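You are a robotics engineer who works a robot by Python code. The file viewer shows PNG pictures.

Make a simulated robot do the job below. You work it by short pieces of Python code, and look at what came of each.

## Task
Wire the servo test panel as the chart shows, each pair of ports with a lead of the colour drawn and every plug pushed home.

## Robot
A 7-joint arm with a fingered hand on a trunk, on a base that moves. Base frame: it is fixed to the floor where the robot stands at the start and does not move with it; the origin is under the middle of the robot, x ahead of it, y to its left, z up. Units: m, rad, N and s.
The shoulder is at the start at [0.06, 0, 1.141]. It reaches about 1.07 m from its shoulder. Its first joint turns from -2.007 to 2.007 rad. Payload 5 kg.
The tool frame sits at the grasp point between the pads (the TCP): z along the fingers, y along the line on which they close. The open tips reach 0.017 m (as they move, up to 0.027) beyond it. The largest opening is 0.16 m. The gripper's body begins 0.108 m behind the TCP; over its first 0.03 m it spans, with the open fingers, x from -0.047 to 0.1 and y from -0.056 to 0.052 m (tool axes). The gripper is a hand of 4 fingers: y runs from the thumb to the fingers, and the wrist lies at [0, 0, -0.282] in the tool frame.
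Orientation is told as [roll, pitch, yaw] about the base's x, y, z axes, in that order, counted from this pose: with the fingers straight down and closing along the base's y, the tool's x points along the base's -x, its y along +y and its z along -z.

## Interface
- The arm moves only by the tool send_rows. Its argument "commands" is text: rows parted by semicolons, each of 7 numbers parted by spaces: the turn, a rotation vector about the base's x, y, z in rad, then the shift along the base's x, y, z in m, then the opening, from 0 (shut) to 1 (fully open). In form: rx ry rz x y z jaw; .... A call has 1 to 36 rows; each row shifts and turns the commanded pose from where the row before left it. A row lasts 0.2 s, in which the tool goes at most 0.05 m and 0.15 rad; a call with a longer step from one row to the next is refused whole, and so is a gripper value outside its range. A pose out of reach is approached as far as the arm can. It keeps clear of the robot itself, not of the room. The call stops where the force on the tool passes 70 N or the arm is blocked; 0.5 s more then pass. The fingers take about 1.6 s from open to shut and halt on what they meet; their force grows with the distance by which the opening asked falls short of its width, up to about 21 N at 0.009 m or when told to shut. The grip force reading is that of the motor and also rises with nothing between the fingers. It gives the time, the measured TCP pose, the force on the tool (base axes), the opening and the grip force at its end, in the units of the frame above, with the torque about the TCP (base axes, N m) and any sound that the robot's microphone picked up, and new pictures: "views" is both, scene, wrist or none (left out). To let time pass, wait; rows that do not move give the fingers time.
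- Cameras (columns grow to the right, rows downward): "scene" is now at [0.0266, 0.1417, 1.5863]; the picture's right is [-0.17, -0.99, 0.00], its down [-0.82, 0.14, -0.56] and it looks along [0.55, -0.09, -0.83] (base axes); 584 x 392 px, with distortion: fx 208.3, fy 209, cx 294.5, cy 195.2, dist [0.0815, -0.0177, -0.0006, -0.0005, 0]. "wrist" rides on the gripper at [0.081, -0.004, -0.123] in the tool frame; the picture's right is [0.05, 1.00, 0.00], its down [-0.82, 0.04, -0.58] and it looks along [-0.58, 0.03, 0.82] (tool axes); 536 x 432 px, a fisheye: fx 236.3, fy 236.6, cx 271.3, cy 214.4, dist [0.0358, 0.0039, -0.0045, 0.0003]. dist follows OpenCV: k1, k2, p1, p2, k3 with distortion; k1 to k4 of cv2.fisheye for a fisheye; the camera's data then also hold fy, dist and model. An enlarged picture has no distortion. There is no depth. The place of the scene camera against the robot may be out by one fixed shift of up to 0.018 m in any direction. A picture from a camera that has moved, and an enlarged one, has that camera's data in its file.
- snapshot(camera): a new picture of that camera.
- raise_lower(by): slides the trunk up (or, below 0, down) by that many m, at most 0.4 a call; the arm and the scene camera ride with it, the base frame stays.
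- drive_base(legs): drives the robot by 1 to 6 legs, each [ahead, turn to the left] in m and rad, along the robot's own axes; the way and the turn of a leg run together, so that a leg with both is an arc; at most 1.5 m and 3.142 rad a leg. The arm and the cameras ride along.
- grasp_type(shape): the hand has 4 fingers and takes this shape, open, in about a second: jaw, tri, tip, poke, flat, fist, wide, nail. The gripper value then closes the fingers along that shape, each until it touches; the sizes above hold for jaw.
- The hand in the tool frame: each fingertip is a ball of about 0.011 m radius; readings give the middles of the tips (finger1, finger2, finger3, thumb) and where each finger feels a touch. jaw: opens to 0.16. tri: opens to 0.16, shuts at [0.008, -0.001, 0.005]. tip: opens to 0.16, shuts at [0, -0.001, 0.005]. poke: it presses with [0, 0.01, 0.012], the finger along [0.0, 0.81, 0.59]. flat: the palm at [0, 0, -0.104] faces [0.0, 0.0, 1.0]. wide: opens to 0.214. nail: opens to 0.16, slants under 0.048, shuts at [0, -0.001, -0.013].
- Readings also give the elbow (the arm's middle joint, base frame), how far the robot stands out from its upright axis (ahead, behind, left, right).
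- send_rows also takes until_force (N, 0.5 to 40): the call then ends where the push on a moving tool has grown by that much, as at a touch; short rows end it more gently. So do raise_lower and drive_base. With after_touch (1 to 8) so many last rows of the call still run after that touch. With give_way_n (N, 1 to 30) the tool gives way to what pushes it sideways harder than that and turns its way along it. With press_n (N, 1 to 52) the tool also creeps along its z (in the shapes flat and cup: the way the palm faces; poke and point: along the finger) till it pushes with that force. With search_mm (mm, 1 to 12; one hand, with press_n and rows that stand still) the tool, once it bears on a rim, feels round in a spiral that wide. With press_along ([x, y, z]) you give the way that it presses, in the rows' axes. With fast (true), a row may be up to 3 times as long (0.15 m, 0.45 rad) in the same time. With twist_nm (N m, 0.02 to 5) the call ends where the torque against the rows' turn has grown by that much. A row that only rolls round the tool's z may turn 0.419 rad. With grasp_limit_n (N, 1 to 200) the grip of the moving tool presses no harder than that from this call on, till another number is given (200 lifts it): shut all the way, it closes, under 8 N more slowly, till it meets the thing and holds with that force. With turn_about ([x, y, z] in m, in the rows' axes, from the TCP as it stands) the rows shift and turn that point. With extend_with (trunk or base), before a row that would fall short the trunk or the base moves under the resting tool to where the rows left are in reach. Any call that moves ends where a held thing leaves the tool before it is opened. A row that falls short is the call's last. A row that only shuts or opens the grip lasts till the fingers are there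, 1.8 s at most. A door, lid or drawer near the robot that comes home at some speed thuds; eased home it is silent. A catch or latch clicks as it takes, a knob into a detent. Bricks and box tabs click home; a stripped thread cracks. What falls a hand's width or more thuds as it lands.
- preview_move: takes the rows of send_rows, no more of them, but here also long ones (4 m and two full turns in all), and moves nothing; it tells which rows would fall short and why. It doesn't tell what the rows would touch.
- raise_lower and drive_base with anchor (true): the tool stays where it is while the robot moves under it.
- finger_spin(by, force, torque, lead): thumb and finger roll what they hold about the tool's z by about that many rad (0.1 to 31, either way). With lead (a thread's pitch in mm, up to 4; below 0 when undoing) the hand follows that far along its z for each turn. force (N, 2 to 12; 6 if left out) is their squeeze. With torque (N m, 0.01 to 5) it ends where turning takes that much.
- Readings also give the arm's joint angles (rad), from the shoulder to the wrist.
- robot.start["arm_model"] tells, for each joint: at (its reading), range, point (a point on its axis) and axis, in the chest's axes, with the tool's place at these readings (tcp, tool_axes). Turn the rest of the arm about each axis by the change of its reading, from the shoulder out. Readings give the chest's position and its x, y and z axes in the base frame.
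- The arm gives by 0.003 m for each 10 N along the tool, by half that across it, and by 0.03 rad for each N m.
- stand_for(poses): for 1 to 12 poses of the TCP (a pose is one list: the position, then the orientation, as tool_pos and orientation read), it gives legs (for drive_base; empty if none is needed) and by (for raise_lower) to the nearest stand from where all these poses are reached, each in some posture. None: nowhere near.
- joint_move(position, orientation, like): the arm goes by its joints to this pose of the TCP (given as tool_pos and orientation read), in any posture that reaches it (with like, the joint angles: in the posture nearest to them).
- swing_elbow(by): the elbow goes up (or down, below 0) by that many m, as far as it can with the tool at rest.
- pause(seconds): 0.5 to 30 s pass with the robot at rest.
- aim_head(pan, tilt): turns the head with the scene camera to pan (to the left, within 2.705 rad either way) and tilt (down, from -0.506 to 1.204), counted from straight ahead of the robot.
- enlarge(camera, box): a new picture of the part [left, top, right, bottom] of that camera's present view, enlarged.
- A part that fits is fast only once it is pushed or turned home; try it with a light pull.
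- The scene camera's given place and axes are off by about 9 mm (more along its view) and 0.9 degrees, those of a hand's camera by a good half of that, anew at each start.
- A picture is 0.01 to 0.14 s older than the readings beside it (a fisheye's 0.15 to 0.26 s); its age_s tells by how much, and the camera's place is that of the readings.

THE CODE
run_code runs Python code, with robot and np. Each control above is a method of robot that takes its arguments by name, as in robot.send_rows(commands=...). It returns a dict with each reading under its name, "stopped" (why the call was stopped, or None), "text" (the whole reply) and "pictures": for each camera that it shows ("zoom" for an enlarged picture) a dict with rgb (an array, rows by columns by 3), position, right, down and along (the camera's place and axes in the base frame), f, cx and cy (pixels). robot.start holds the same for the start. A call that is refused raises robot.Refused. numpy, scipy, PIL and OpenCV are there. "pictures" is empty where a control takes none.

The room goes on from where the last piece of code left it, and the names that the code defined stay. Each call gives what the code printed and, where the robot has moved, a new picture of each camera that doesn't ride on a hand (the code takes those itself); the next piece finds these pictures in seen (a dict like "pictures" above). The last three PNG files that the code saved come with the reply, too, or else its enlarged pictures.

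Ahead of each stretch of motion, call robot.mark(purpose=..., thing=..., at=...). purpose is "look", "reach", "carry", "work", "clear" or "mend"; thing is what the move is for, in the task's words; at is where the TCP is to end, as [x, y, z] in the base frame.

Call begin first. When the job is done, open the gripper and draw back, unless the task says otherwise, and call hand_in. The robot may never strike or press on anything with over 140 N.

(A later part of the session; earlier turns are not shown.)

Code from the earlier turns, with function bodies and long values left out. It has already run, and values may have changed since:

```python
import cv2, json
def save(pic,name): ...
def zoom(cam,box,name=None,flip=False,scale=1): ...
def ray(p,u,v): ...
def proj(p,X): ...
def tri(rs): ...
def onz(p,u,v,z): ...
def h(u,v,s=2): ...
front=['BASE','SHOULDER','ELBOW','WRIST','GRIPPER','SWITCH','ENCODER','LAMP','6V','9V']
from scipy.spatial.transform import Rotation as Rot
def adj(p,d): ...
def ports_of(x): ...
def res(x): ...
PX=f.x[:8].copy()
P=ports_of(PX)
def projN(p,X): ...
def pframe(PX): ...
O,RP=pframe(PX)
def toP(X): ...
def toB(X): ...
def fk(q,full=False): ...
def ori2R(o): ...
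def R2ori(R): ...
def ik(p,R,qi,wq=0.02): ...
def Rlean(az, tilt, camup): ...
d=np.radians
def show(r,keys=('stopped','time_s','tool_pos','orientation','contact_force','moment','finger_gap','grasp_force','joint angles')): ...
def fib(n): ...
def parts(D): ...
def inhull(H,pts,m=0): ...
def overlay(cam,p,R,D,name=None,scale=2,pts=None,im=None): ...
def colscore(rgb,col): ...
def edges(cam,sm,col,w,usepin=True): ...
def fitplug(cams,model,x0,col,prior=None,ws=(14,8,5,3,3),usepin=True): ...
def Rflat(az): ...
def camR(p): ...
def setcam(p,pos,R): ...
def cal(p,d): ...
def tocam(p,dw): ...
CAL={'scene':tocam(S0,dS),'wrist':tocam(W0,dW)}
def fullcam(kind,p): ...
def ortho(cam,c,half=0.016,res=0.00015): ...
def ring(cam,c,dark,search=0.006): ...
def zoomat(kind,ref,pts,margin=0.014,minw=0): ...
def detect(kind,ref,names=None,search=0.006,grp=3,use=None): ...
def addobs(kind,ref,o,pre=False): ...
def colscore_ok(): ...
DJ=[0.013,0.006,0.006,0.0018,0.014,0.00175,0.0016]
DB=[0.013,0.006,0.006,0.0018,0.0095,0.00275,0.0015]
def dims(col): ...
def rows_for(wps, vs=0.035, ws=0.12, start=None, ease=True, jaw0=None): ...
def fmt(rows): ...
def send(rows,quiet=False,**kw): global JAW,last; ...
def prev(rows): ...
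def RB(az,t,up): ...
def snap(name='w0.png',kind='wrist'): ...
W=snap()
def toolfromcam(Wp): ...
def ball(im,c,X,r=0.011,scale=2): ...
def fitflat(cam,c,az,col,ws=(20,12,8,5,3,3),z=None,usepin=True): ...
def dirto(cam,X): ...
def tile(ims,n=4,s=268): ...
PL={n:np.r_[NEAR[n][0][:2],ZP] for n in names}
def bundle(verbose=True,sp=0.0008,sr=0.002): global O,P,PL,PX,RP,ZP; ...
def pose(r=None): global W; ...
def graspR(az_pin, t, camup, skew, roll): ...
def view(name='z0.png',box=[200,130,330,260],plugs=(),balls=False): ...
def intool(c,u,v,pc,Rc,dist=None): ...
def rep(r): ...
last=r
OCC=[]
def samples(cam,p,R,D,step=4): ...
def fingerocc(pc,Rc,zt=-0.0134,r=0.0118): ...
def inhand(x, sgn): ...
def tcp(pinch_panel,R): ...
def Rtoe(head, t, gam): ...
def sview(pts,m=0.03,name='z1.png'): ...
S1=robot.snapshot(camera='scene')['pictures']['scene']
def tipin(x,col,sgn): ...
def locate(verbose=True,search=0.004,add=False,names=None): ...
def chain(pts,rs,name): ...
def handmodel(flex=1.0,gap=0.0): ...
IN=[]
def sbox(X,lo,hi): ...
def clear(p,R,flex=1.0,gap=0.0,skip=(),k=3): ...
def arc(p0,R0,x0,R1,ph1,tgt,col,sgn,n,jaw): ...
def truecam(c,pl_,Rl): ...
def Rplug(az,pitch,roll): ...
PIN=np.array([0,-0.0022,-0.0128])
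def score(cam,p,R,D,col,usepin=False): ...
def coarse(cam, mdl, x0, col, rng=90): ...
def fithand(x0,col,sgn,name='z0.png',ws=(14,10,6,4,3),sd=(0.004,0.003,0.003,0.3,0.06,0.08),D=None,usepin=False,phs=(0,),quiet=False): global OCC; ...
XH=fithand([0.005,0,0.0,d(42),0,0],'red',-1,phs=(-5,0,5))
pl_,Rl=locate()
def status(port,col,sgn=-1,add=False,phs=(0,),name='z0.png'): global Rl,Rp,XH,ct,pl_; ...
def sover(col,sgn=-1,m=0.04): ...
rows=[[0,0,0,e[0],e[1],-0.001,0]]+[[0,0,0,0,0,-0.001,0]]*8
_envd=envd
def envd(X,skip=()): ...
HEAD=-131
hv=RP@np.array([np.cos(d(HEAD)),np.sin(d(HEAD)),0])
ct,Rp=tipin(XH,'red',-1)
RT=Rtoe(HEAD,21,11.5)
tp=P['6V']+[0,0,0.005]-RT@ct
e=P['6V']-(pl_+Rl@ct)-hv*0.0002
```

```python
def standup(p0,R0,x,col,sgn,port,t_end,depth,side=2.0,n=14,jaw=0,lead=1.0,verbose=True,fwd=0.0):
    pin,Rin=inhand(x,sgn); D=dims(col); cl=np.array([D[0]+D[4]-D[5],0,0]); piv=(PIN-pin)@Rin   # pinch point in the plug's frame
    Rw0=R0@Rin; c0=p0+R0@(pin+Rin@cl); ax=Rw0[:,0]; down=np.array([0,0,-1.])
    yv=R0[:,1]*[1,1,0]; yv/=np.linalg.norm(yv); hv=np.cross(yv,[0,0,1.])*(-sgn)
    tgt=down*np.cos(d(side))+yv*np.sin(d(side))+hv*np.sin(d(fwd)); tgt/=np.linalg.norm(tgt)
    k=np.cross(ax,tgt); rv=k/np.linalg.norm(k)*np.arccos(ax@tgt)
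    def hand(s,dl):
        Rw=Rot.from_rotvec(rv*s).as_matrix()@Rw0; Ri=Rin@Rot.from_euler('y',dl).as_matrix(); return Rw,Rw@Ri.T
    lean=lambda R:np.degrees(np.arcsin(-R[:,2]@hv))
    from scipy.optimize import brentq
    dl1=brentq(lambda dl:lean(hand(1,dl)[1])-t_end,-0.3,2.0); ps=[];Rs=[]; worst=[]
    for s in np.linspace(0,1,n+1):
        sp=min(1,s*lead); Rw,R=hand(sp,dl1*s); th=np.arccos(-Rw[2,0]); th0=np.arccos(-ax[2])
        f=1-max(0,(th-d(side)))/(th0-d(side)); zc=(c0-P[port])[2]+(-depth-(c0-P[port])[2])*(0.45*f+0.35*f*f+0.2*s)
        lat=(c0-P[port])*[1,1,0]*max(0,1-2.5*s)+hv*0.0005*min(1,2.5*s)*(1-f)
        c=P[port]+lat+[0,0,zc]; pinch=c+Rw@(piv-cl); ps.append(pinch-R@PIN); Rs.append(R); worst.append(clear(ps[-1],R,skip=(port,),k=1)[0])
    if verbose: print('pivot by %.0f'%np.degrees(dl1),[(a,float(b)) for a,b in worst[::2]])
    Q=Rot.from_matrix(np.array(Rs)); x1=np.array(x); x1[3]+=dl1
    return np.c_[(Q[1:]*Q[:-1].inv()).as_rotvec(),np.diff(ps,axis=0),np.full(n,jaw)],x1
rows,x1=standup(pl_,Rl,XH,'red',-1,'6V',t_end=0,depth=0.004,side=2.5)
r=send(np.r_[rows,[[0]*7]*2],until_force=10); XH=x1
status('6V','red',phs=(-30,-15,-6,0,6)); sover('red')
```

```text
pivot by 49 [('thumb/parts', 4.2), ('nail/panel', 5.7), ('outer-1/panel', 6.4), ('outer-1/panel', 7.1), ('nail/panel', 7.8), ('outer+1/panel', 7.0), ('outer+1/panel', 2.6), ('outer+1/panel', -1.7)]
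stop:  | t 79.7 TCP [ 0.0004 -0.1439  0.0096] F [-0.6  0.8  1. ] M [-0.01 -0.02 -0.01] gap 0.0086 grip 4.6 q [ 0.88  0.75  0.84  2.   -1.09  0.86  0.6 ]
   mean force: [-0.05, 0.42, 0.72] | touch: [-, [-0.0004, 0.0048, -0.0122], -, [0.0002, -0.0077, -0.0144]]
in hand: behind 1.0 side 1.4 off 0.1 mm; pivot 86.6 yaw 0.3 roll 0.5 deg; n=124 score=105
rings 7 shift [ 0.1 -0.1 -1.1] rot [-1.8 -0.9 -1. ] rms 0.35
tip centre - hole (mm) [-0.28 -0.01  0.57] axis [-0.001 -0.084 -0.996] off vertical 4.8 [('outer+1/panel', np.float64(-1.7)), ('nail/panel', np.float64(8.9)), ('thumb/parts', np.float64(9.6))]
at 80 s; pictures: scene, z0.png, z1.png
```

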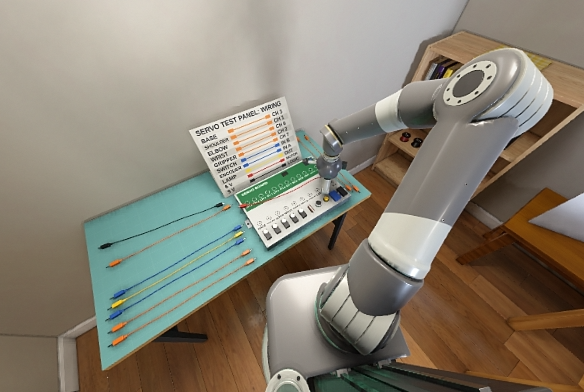

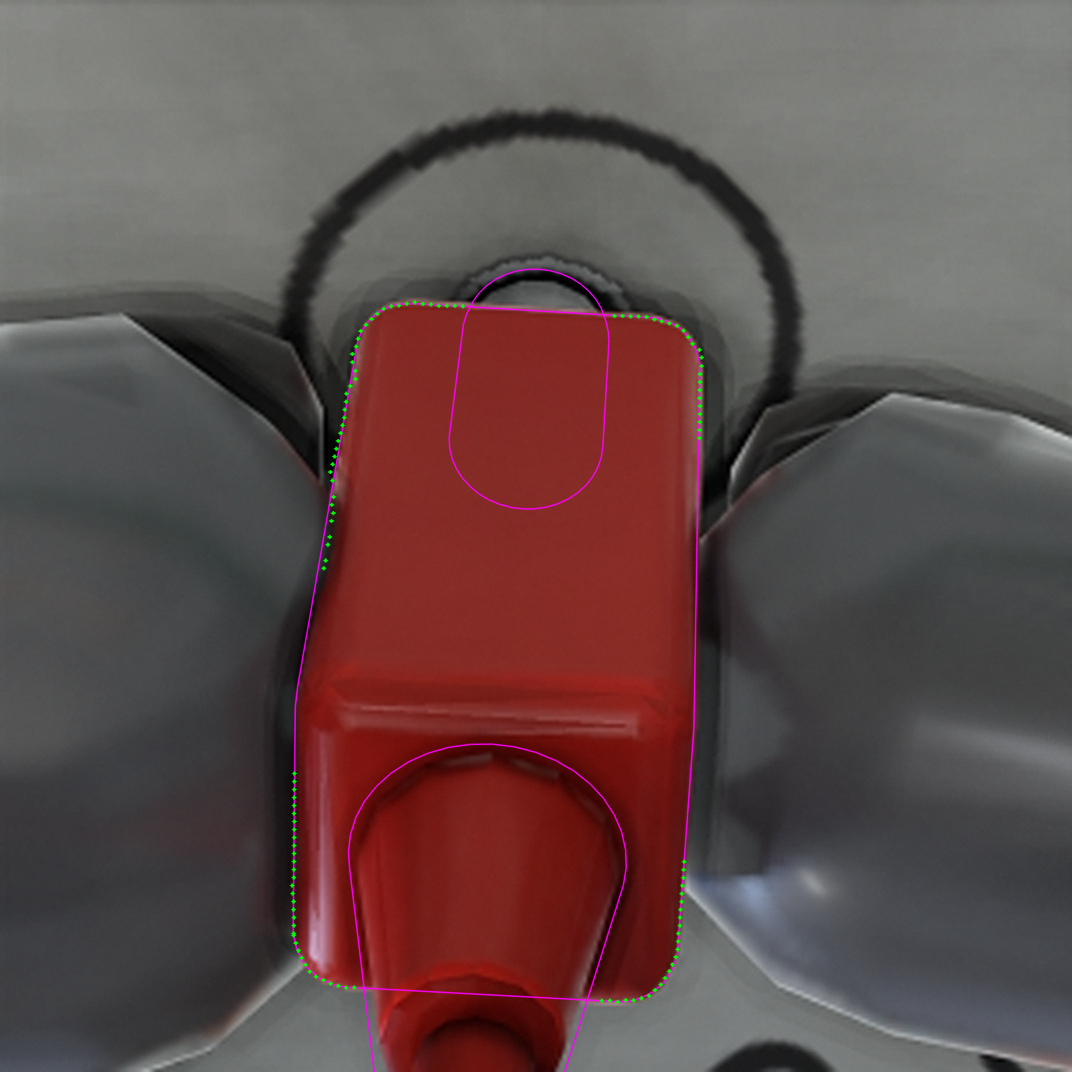

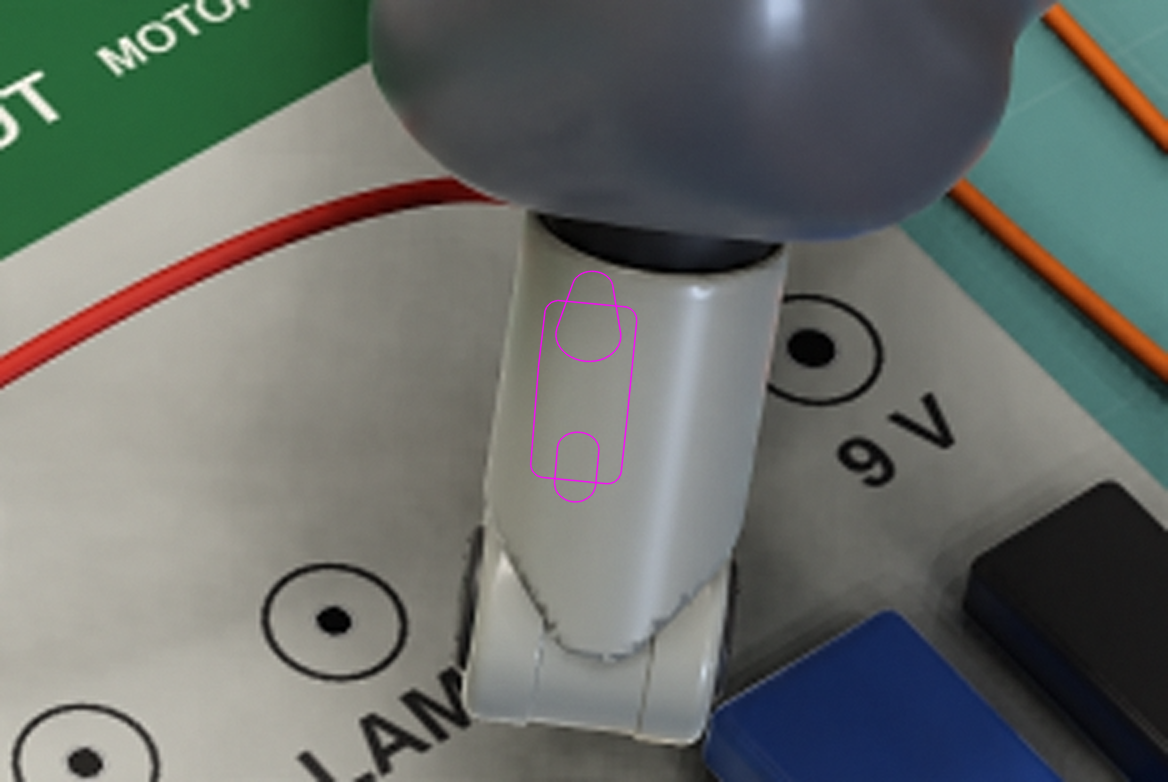

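```python
print(last['fingertips'])
ax=Rl@Rp[:,0]; k=np.cross(ax,[0,0,-1.]); Q=Rot.from_euler('z',d(-27))*Rot.from_rotvec(k*0.8)
c0=pl_+Rl@ct; R1=Q.as_matrix()@Rl; p1=P['6V']*[1,1,0]+[0,0,c0[2]]-R1@ct; print(clear(p1,R1),clear(p1-[0,0,0.0086],R1))
r=send(np.r_[rows_for([(p1,R1,0)],start=(pl_,Rl),ws=0.11),[[0]*7]*3],grasp_limit_n=200); print(r['fingertips'])
status('6V','red',name=None)
r=send([[0,0,0,0,0,-0.001,0]]*4+[[0]*7]*2,until_force=18); status('6V','red')
```

```text
[[0.0303, 0.1047, -0.0008], [-0.0003, 0.0143, -0.0113], [-0.0301, 0.1055, -0.0006], [0.0, -0.0173, -0.0144]]
[('outer+1/panel', np.float64(5.0)), ('nail/panel', np.float64(8.1)), ('finger/panel', np.float64(9.6))] [('nail/panel', np.float64(-0.5)), ('finger/panel', np.float64(1.0)), ('thumb/panel', np.float64(2.7))]
stop:  | t 81.9 TCP [ 1.000e-04 -1.443e-01  9.900e-03] F [-0.  -0.5  1.1] M [-0.01  0.02 -0.04] gap 0.006 grip 21.3 q [ 0.88  0.74  0.81  1.98 -0.97  0.84  0.96]
   mean force: [0.32, 0.23, 0.42] | touch: [-, [-0.0004, 0.0052, -0.0102], -, [0.0003, -0.0069, -0.0095]]
[[0.0296, 0.0949, 0.0038], [-0.0001, 0.0134, -0.0129], [-0.0301, 0.0938, 0.0042], [-0.0002, -0.0157, -0.0145]]
in hand: behind 1.1 side 1.4 off -0.2 mm; pivot 86.6 yaw 0.4 roll -0.4 deg; n=115 score=99
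rings 7 shift [-0.6 -1.8 -1. ] rot [-0.5  1.3 -1.9] rms 0.47
tip centre - hole (mm) [-0.51  0.    0.87] axis [-0.005 -0.007 -1.   ] off vertical 0.5 [('outer+1/panel', np.float64(4.7)), ('nail/panel', np.float64(8.3)), ('finger/panel', np.float64(9.9))]
stop:  | t 83.3 TCP [-0.0006 -0.1431  0.0065] F [-0.3  0.6  5.4] M [0. 0. 0.] gap 0.0065 grip 20.5 q [ 0.87  0.75  0.81  1.98 -0.98  0.83  0.96]
   mean force: [-0.1, -0.14, 5.16] | touch: [-, [-0.0001, 0.0055, -0.0102], -, [0.0001, -0.0072, -0.0103]]
in hand: behind 0.6 side 1.5 off -0.1 mm; pivot 86.3 yaw 0.5 roll -0.2 deg; n=114 score=99
rings 6 shift [ 0.7 -0.9 -0.7] rot [-0.7 -0.5 -0.5] rms 0.27
tip centre - hole (mm) [-0.42  0.01 -1.74] axis [-0.008 -0.01  -1.   ] off vertical 0.7 [('outer+1/panel', np.float64(3.6)), ('nail/panel', np.float64(5.2)), ('finger/panel', np.float64(6.8))]
at 83 s; pictures: scene, z0.png
```

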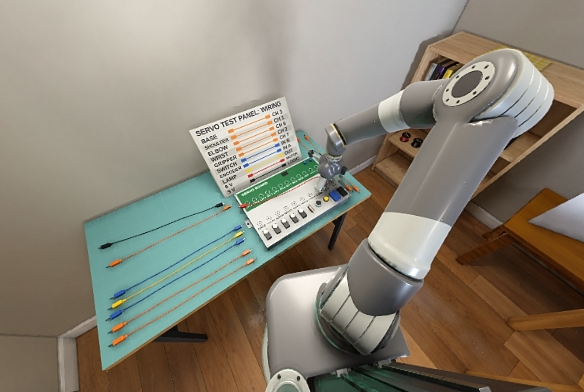

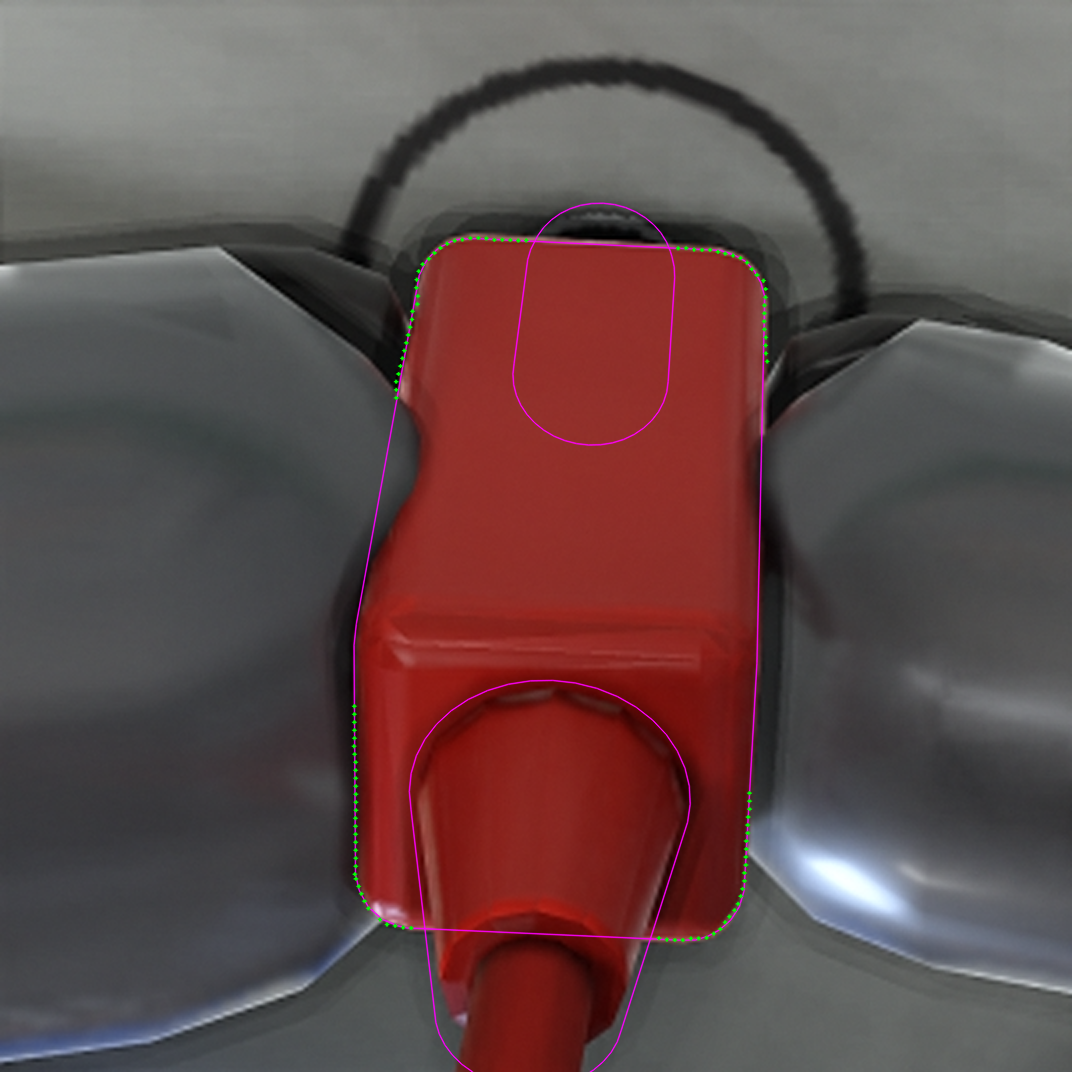

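```python
r=send([[0,0,0,0,0,-0.001,0]]*4+[[0]*7]*2,until_force=18); status('6V','red',name=None)
def plugat(port,col,az,name='z0.png',tilt=False):
    # a plug standing in a port: height of its front face over the panel
    global OCC
    pl,Rl_=locate(verbose=False); cam=truecam(cal(zoomat('wrist',W,[P[port],P[port]+[0,0,0.035]],0.012),CAL['wrist']),pl,Rl_)
    return cam
J=0.11
r=send([[0,0,0,0,0,0,J],[0,0,0,0,0,0.004,J],[0,0,0,0,0,0.004,J],[0]*6+[J]]); print(r['fingertips'])
XH[0]+=0.008; status('6V','red')
```

```text
stop:  | t 84.7 TCP [-1.000e-04 -1.436e-01  3.200e-03] F [-0.5 -0.3  8.9] M [ 0.02  0.01 -0.02] gap 0.0066 grip 21.2 q [ 0.87  0.75  0.8   1.98 -0.98  0.83  0.97]
   mean force: [-0.55, -0.68, 8.24] | touch: [-, [-0.0004, 0.0047, -0.0089], -, [-0.0001, -0.0075, -0.0088]]
in hand: behind 0.2 side 1.5 off 0.0 mm; pivot 86.2 yaw 0.5 roll -0.1 deg; n=113 score=97
rings 6 shift [ 1.  -0.9 -0.7] rot [ 0.5 -0.2 -0.7] rms 0.33
tip centre - hole (mm) [-0.35 -0.   -3.04] axis [-0.009 -0.012 -1.   ] off vertical 0.8 [('outer+1/panel', np.float64(3.3)), ('nail/panel', np.float64(3.5)), ('finger/panel', np.float64(5.1))]
stop:  | t 87.1 TCP [ 1.000e-04 -1.437e-01  8.500e-03] F [ 0.1  0.4 -0.4] M [0.   0.01 0.03] gap 0.0172 grip 0.0 q [ 0.87  0.74  0.81  1.98 -0.97  0.83  0.96]
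[[0.0292, 0.1241, -0.0146], [0.0007, 0.0185, -0.0107], [-0.0299, 0.1245, -0.0148], [-0.0003, -0.0216, -0.0145]]
in hand: behind 4.6 side 1.5 off -0.1 mm; pivot 86.3 yaw 0.2 roll -0.3 deg; n=126 score=112
rings 7 shift [ 2.  -1.2 -0.3] rot [-1.3 -1.5 -1.1] rms 0.44
tip centre - hole (mm) [-0.38  0.09 -3.05] axis [-0.009 -0.006 -1.   ] off vertical 0.6 [('outer+1/panel', np.float64(4.5)), ('nail/panel', np.float64(7.9)), ('finger/panel', np.float64(9.5))]
at 87 s; pictures: scene, z0.png
```

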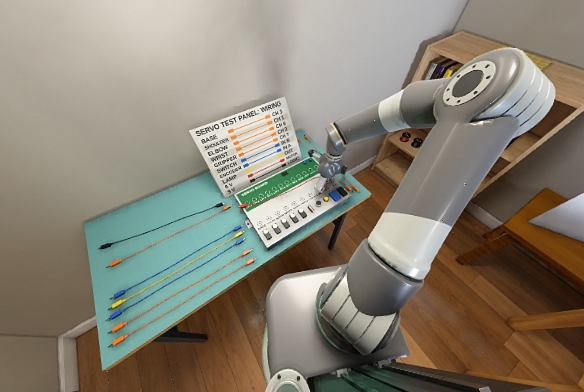

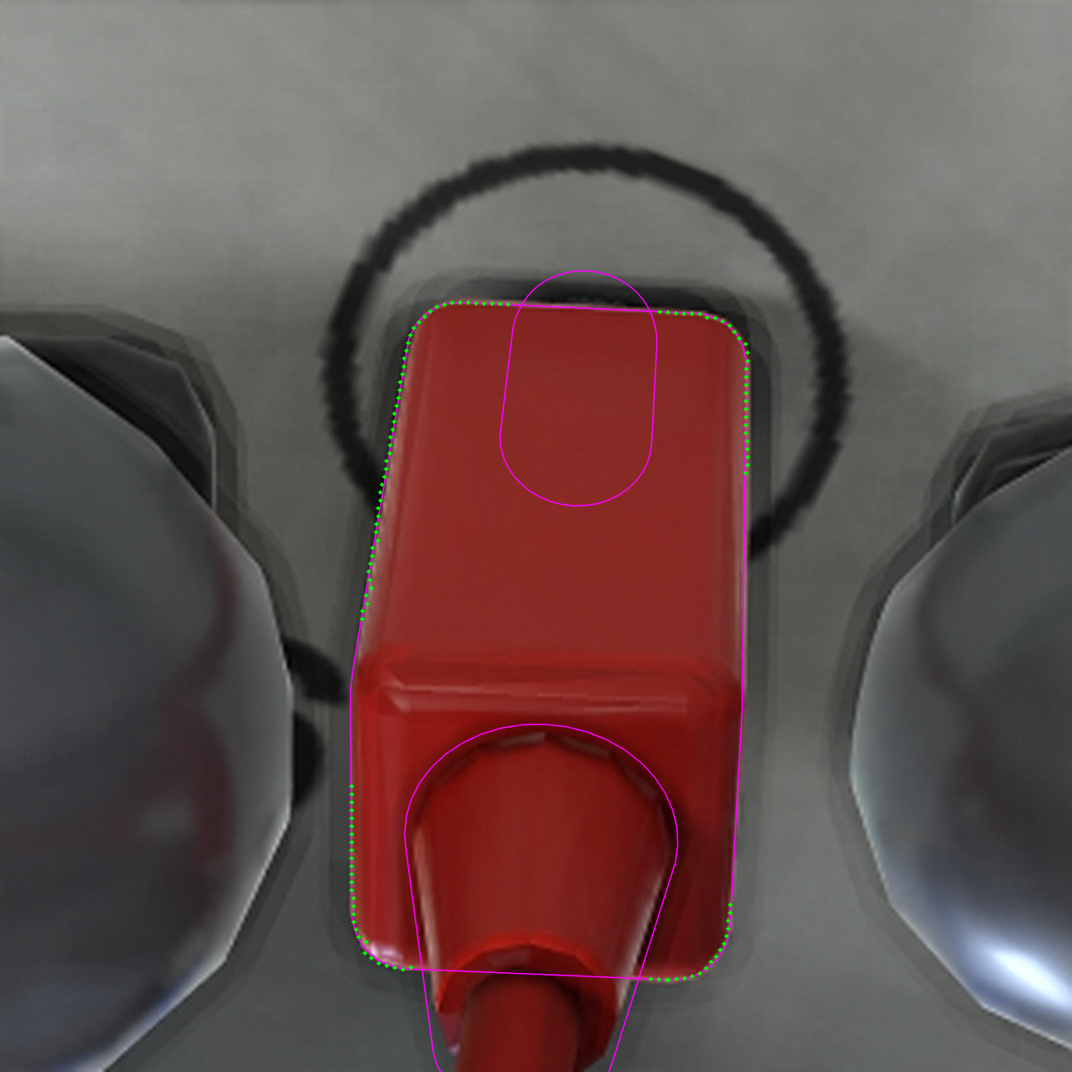

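```python
r=send([[0,0,0,0,0,0.0035,J],[0,0,0,0,0,0,0],[0]*7]); XH[0]+=0.0035
r=send([[0,0,0,0,0,-0.001,0]]*12,until_force=20); print(r['text']); status('6V','red')
```

```text
stop:  | t 89.2 TCP [-0.0006 -0.1436  0.0118] F [ 1.1 -0.9 -0.4] M [-0.01 -0.02  0.02] gap 0.0056 grip 21.3 q [ 0.88  0.74  0.81  1.98 -0.96  0.84  0.96]
   mean force: [0.82, -0.91, 0.08] | touch: [-, [0.0, 0.0044, -0.0111], -, [0.0001, -0.0067, -0.0139]]
stop:  | t 91.9 TCP [-0.0006 -0.1433  0.0056] F [ 0.  -0.6 12.5] M [-0.03 -0.02 -0.01] gap 0.0072 grip 21.2 q [ 0.87  0.74  0.8   1.98 -0.97  0.82  0.97]
   touch: [-, [0.0001, 0.005, -0.0102], -, [0.0001, -0.0062, -0.013]] | heard: snap
time_s: 91.9
tool_pos: [0.6586, -0.3109, 0.8626]
orientation: [0.005, 0.054, -2.526]
contact_force: [0.2, -0.6, 12.5]
moment: [-0.02, -0.03, -0.01]
finger_gap: 0.0072
grasp_force: 21.2
shape: nail
fingertips: [[0.0296, 0.0938, 0.0038], [-0.0002, 0.0133, -0.0129], [-0.0301, 0.0946, 0.0046], [-0.001, -0.0163, -0.0158]]
touch: [-, [0.0001, 0.005, -0.0102], -, [0.0001, -0.0062, -0.013]]
joint angles: [0.866, 0.742, 0.796, 1.983, -0.972, 0.817, 0.97]
elbow: [0.3588, -0.3634, 1.4092]
joints allow a turn about the tool's z of: [4.189, -4.014]
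trunk travel left (down, up): [-0.753, 0.237]
robot x, y, heading: [0.1254, -0.1274, -0.156]
stands out: [0.657, 0.302, 0.345, 0.345]
chest position: [0.1278, -0.1263, 1.1436]
chest axes: [[0.9873, -0.1589, 0.0005], [0.1589, 0.9873, -0.0001], [-0.0005, 0.0002, 1.0]]
head pan, tilt: [-0.169, 0.983]
heard: snap
in hand: behind 4.3 side 2.2 off 0.4 mm; pivot 86.3 yaw -3.2 roll -0.1 deg; n=102 score=74
rings 7 shift [ 0.8 -1.   1.1] rot [ 0.1  0.6 -1. ] rms 0.38
tip centre - hole (mm) [-0.21  0.35 -6.25] axis [-0.027  0.044 -0.999] off vertical 2.9 [('outer+1/panel', np.float64(4.0)), ('nail/panel', np.float64(4.6)), ('finger/panel', np.float64(6.2))]
at 92 s; pictures: scene, z0.png
```

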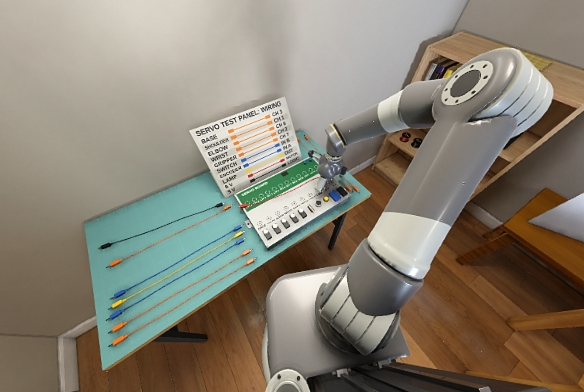

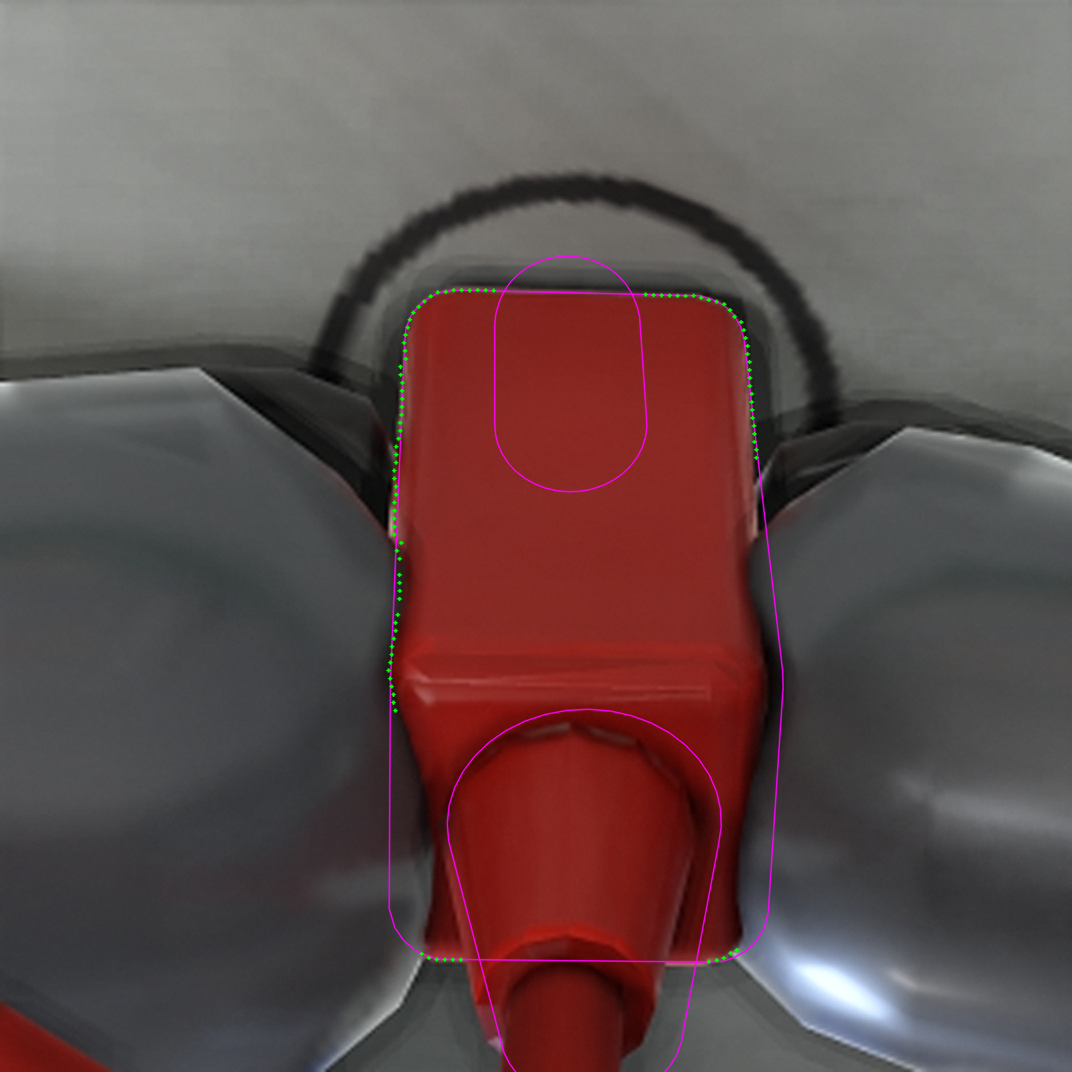

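```python
r=send([[0,0,0,0,0,-0.001,0]]*3,until_force=6)
r=send([[0,0,0,0,0,0.0035,0],[0,0,0,0,0,0.002,0],[0,0,0,0,0,0.0012,0],[0]*7,[0]*7,[0]*7])
def seated(port,col,spin,name='z0.png',h0=0.0,occ=True,scene=False):
    global OCC
    if scene: cam=cal(zoomat('scene',S1,[P[port],P[port]+[0,0,0.03]],0.02),CAL['scene'])
    else:
        pl,R_=locate(verbose=False); cam=truecam(cal(zoomat('wrist',W,[P[port],P[port]+[0,0,0.03]],0.012),CAL['wrist']),pl,R_)
        OCC=fingerocc(pl,R_,PIN[2],r=0.0108) if occ else []
    mdl=lambda x:(P[port]+[x[2],x[3],0.013+x[0]],Rflat(x[1])@Rot.from_euler('y',np.pi/2).as_matrix(),dims(col))
    x0=np.array([h0,spin,0,0]); x,E,f=fitplug([cam],mdl,x0,col,prior=lambda x:(x-x0)/np.array([0.005,1,0.00002,0.00002]),ws=(20,14,10,6,4,3),usepin=False); OCC=[]
    overlay(cam,*mdl(x),name=name,pts=[q for _,q in E[0]]); print(port,'gap under the plug %.2f mm'%(x[0]*1000),'n',len(E[0]),'spin %.0f'%np.degrees(x[1]-PX[3])); return x
```

```text
stop:  | t 92.8 TCP [-0.0009 -0.1439  0.0046] F [ 0.   0.  16.3] M [-0.04 -0.01  0.02] gap 0.0085 grip 20.9 q [ 0.86  0.74  0.79  1.98 -0.97  0.81  0.97]
   touch: [-, [0.0005, 0.0043, -0.0094], -, [0.0, -0.0072, -0.0134]]
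stop:  | t 94.1 TCP [-0.0007 -0.145   0.0054] F [ 0.2 -0.1  4.5] M [-0.04 -0.01  0.05] gap 0.008 grip 21.2 q [ 0.86  0.74  0.79  1.98 -0.97  0.82  0.97]
   mean force: [-0.14, 0.42, 4.0] | touch: [-, [0.0002, 0.0039, -0.0112], -, [-0.0001, -0.0068, -0.0152]]
at 94 s; pictures: scene
```

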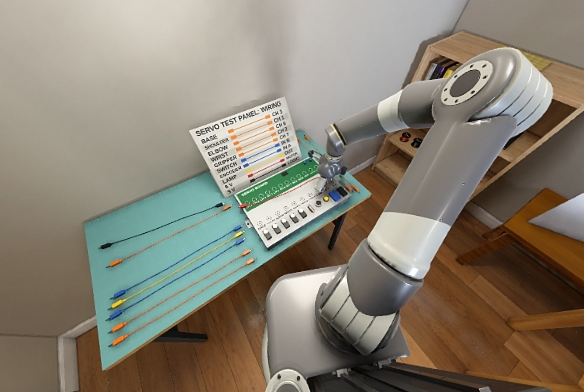

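```python
r=send([[0,0,0,0,0,0.002,0],[0,0,0,0,0,0.0018,0],[0]*7,[0]*7,[0]*7])
robot.mark(purpose='clear',thing='red plug in 6 V',at=(P['6V']+[0,0,0.07]).tolist())
r=send([[0,0,0,0,0,-0.001,0.14],[0,0,0,0,0,0.006,0.14],[0,0,0,0,0,0.008,0.14],[0]*6+[0.14]])
x=seated('6V','red',PX[3]+d(-158),occ=False); IN.append('6V'); snap()
sc=sview(toB([[0.0,0.25,0],[0.2,0.25,0],[0.2,-0.2,0.1],[-0.05,-0.2,0]]),0.01)
```

```text
stop:  | t 95.2 TCP [ 1.000e-04 -1.426e-01  6.700e-03] F [-1.2 -1.2  0.3] M [-0.04 -0.02 -0.02] gap 0.0062 grip 21.0 q [ 0.86  0.74  0.8   1.98 -0.96  0.82  0.96]
   mean force: [0.09, -0.95, 0.22] | touch: [-, [-0.0001, 0.0056, -0.0123], -, [-0.0008, -0.0075, -0.014]]
stop:  | t 97.2 TCP [-0.0004 -0.1437  0.0195] F [-1.3 -0.2  0.6] M [-0.03 -0.    0.02] gap 0.0226 grip 0.1 q [ 0.88  0.72  0.82  1.98 -0.94  0.85  0.94]
6V gap under the plug -0.41 mm n 178 spin -160
at 97 s; pictures: scene, z0.png, w0.png, z1.png
```

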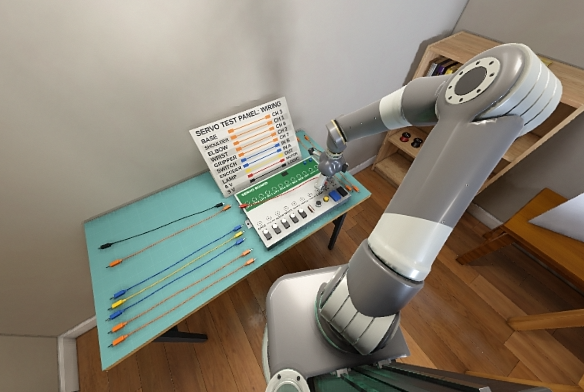

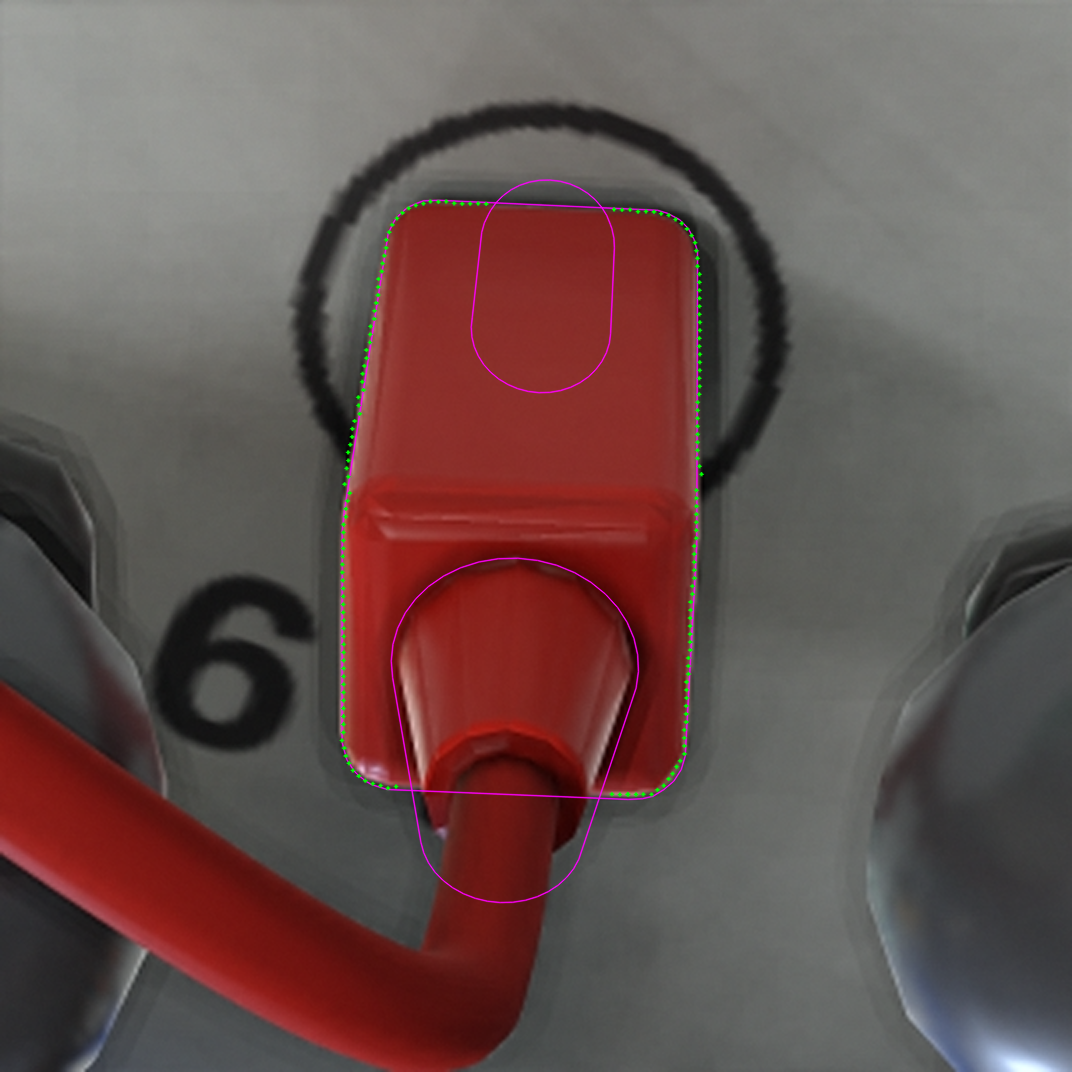

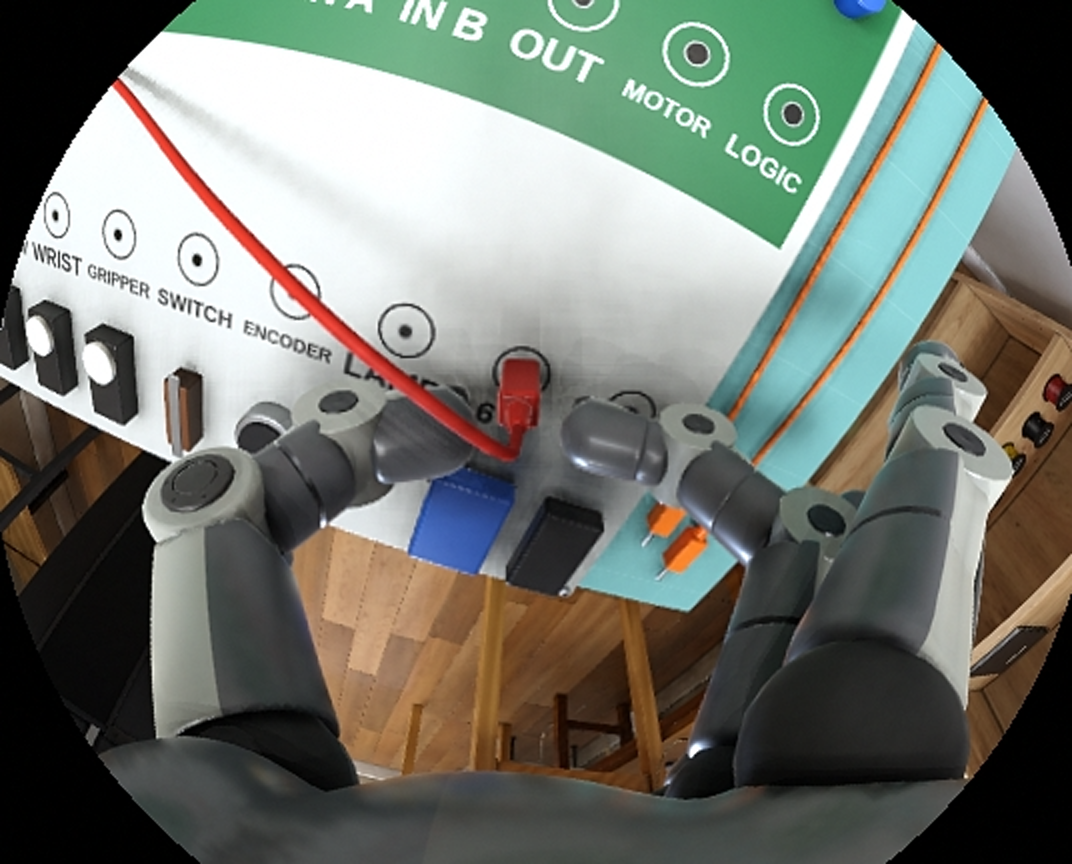

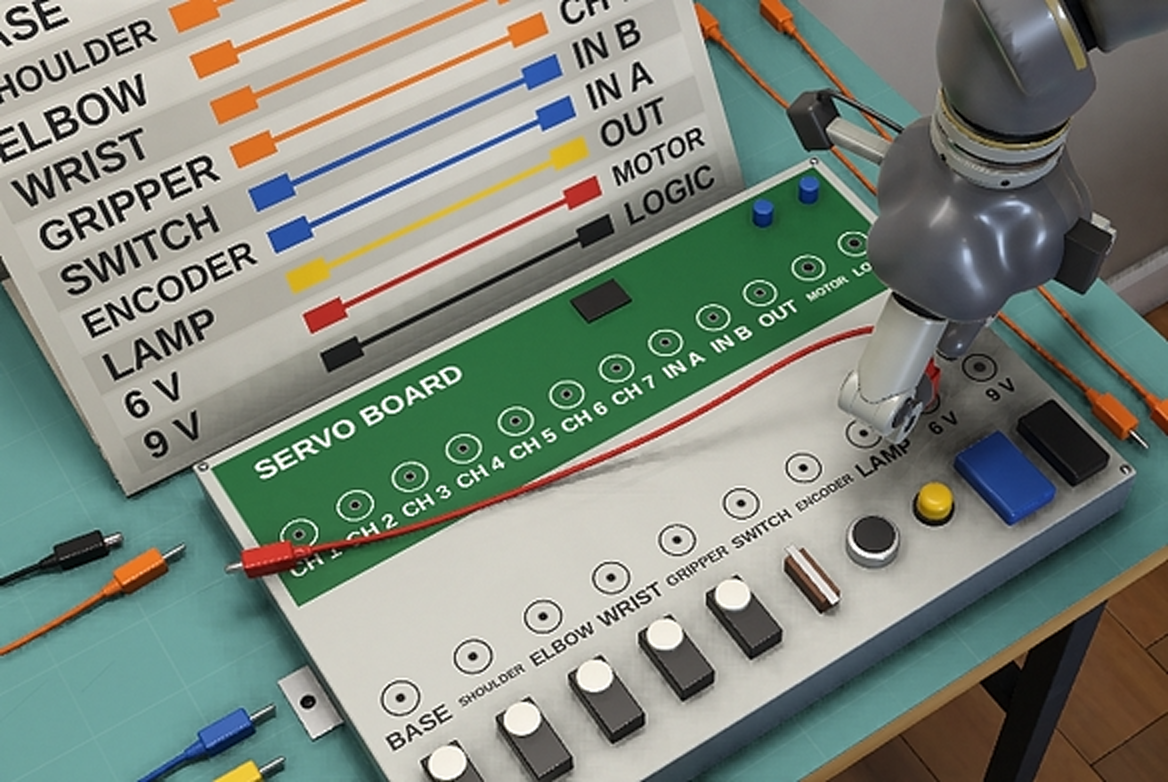

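```python
PIN=np.array([0,-0.0008,-0.0132])
def findscene(guess,az,col,z=None,name='z0.png',free=False,m=0.035):
    global S1
    S1=robot.snapshot(camera='scene')['pictures']['scene']; cam=cal(zoomat('scene',S1,[guess],m),CAL['scene']); return findin(cam,guess,az,col,name,free)
def findin(cam,guess,az,col,name='z0.png',free=False,daz=(-25,-12,0,12,25),rng=90):
    mdl=lambda x:(np.array([x[0],x[1],guess[2]]),Rplug(x[2],x[3],x[4]),dims(col)); out=[]
    for da in daz:
        x=np.array([guess[0],guess[1],az+d(da),0,0]); S,v=coarse(cam,mdl,x,col,rng); x[:2]=onz(cam,*(projN(cam,guess)+S),guess[2])[:2]; out.append((v,x))
    x0=max(out,key=lambda t:t[0])[1]; sd=np.array([.005,.005,.3,.3,.3]) if free else np.array([.005,.005,.3,.002,.002])
    x,E,f=fitplug([cam],mdl,x0,col,prior=lambda x:(x-x0)/sd,ws=(12,8,5,3,3),usepin=False); overlay(cam,*mdl(x),name=name,pts=[q for _,q in E[0]])
    print(col,'at',(toP(mdl(x)[0])*1000).round(1),'heading %.1f pitch %.1f roll %.1f'%tuple(np.degrees(x[2:]-[PX[3],0,0])),'n',len(E[0]),'score %.0f'%score(cam,*mdl(x),col)); return mdl(x)[0],x[2],x[3],x[4]
g=onz(sc,*h(268,558),O[2]+0.006); c_,az_,pi_,ro_=findscene(g,PX[3]+d(72),'red',free=True)
```

```text
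red at [104.  203.1   6. ] heading 68.7 pitch 4.2 roll -1.3 n 64 score 61
at 97 s; pictures: z0.png
```

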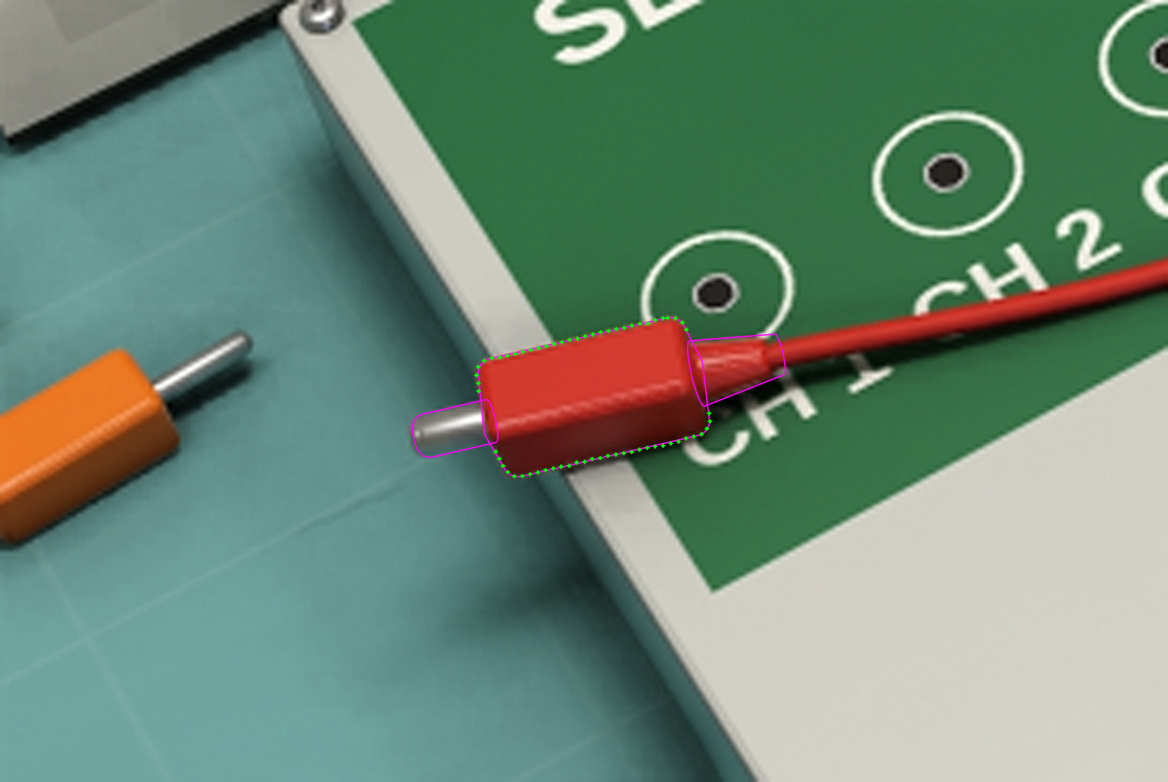

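```python
names=['pose','locate','rows_for','send','prev','RB','Rtoe','graspR','tcp','clear','inhand','tipin','fithand','status','sover','standup','arc','seated','findscene','findin','fitflat','fitplug','Rflat','Rplug','overlay','view','snap','sview','zoom','zoomat','cal','truecam','ray','onz','tri','h','projN','bundle']
names=list(PL.keys())
S1=robot.snapshot(camera='scene')['pictures']['scene']
save(cv2.resize(S1['rgb'],None,fx=2,fy=2,interpolation=cv2.INTER_CUBIC),'s0.png')
sview([toB([-0.13,-0.3,0]),toB([0.3,0.35,0]),toB([-0.13,0.35,0]),toB([0.3,-0.3,0])],0.01,'z1.png')
W=snap('w0.png')
print(DJ,DB)
```

```text
[0.013, 0.006, 0.006, 0.0018, 0.014, 0.00175, 0.0016] [0.013, 0.006, 0.006, 0.0018, 0.0095, 0.00275, 0.0015]
at 97 s; pictures: s0.png, z1.png, w0.png
```

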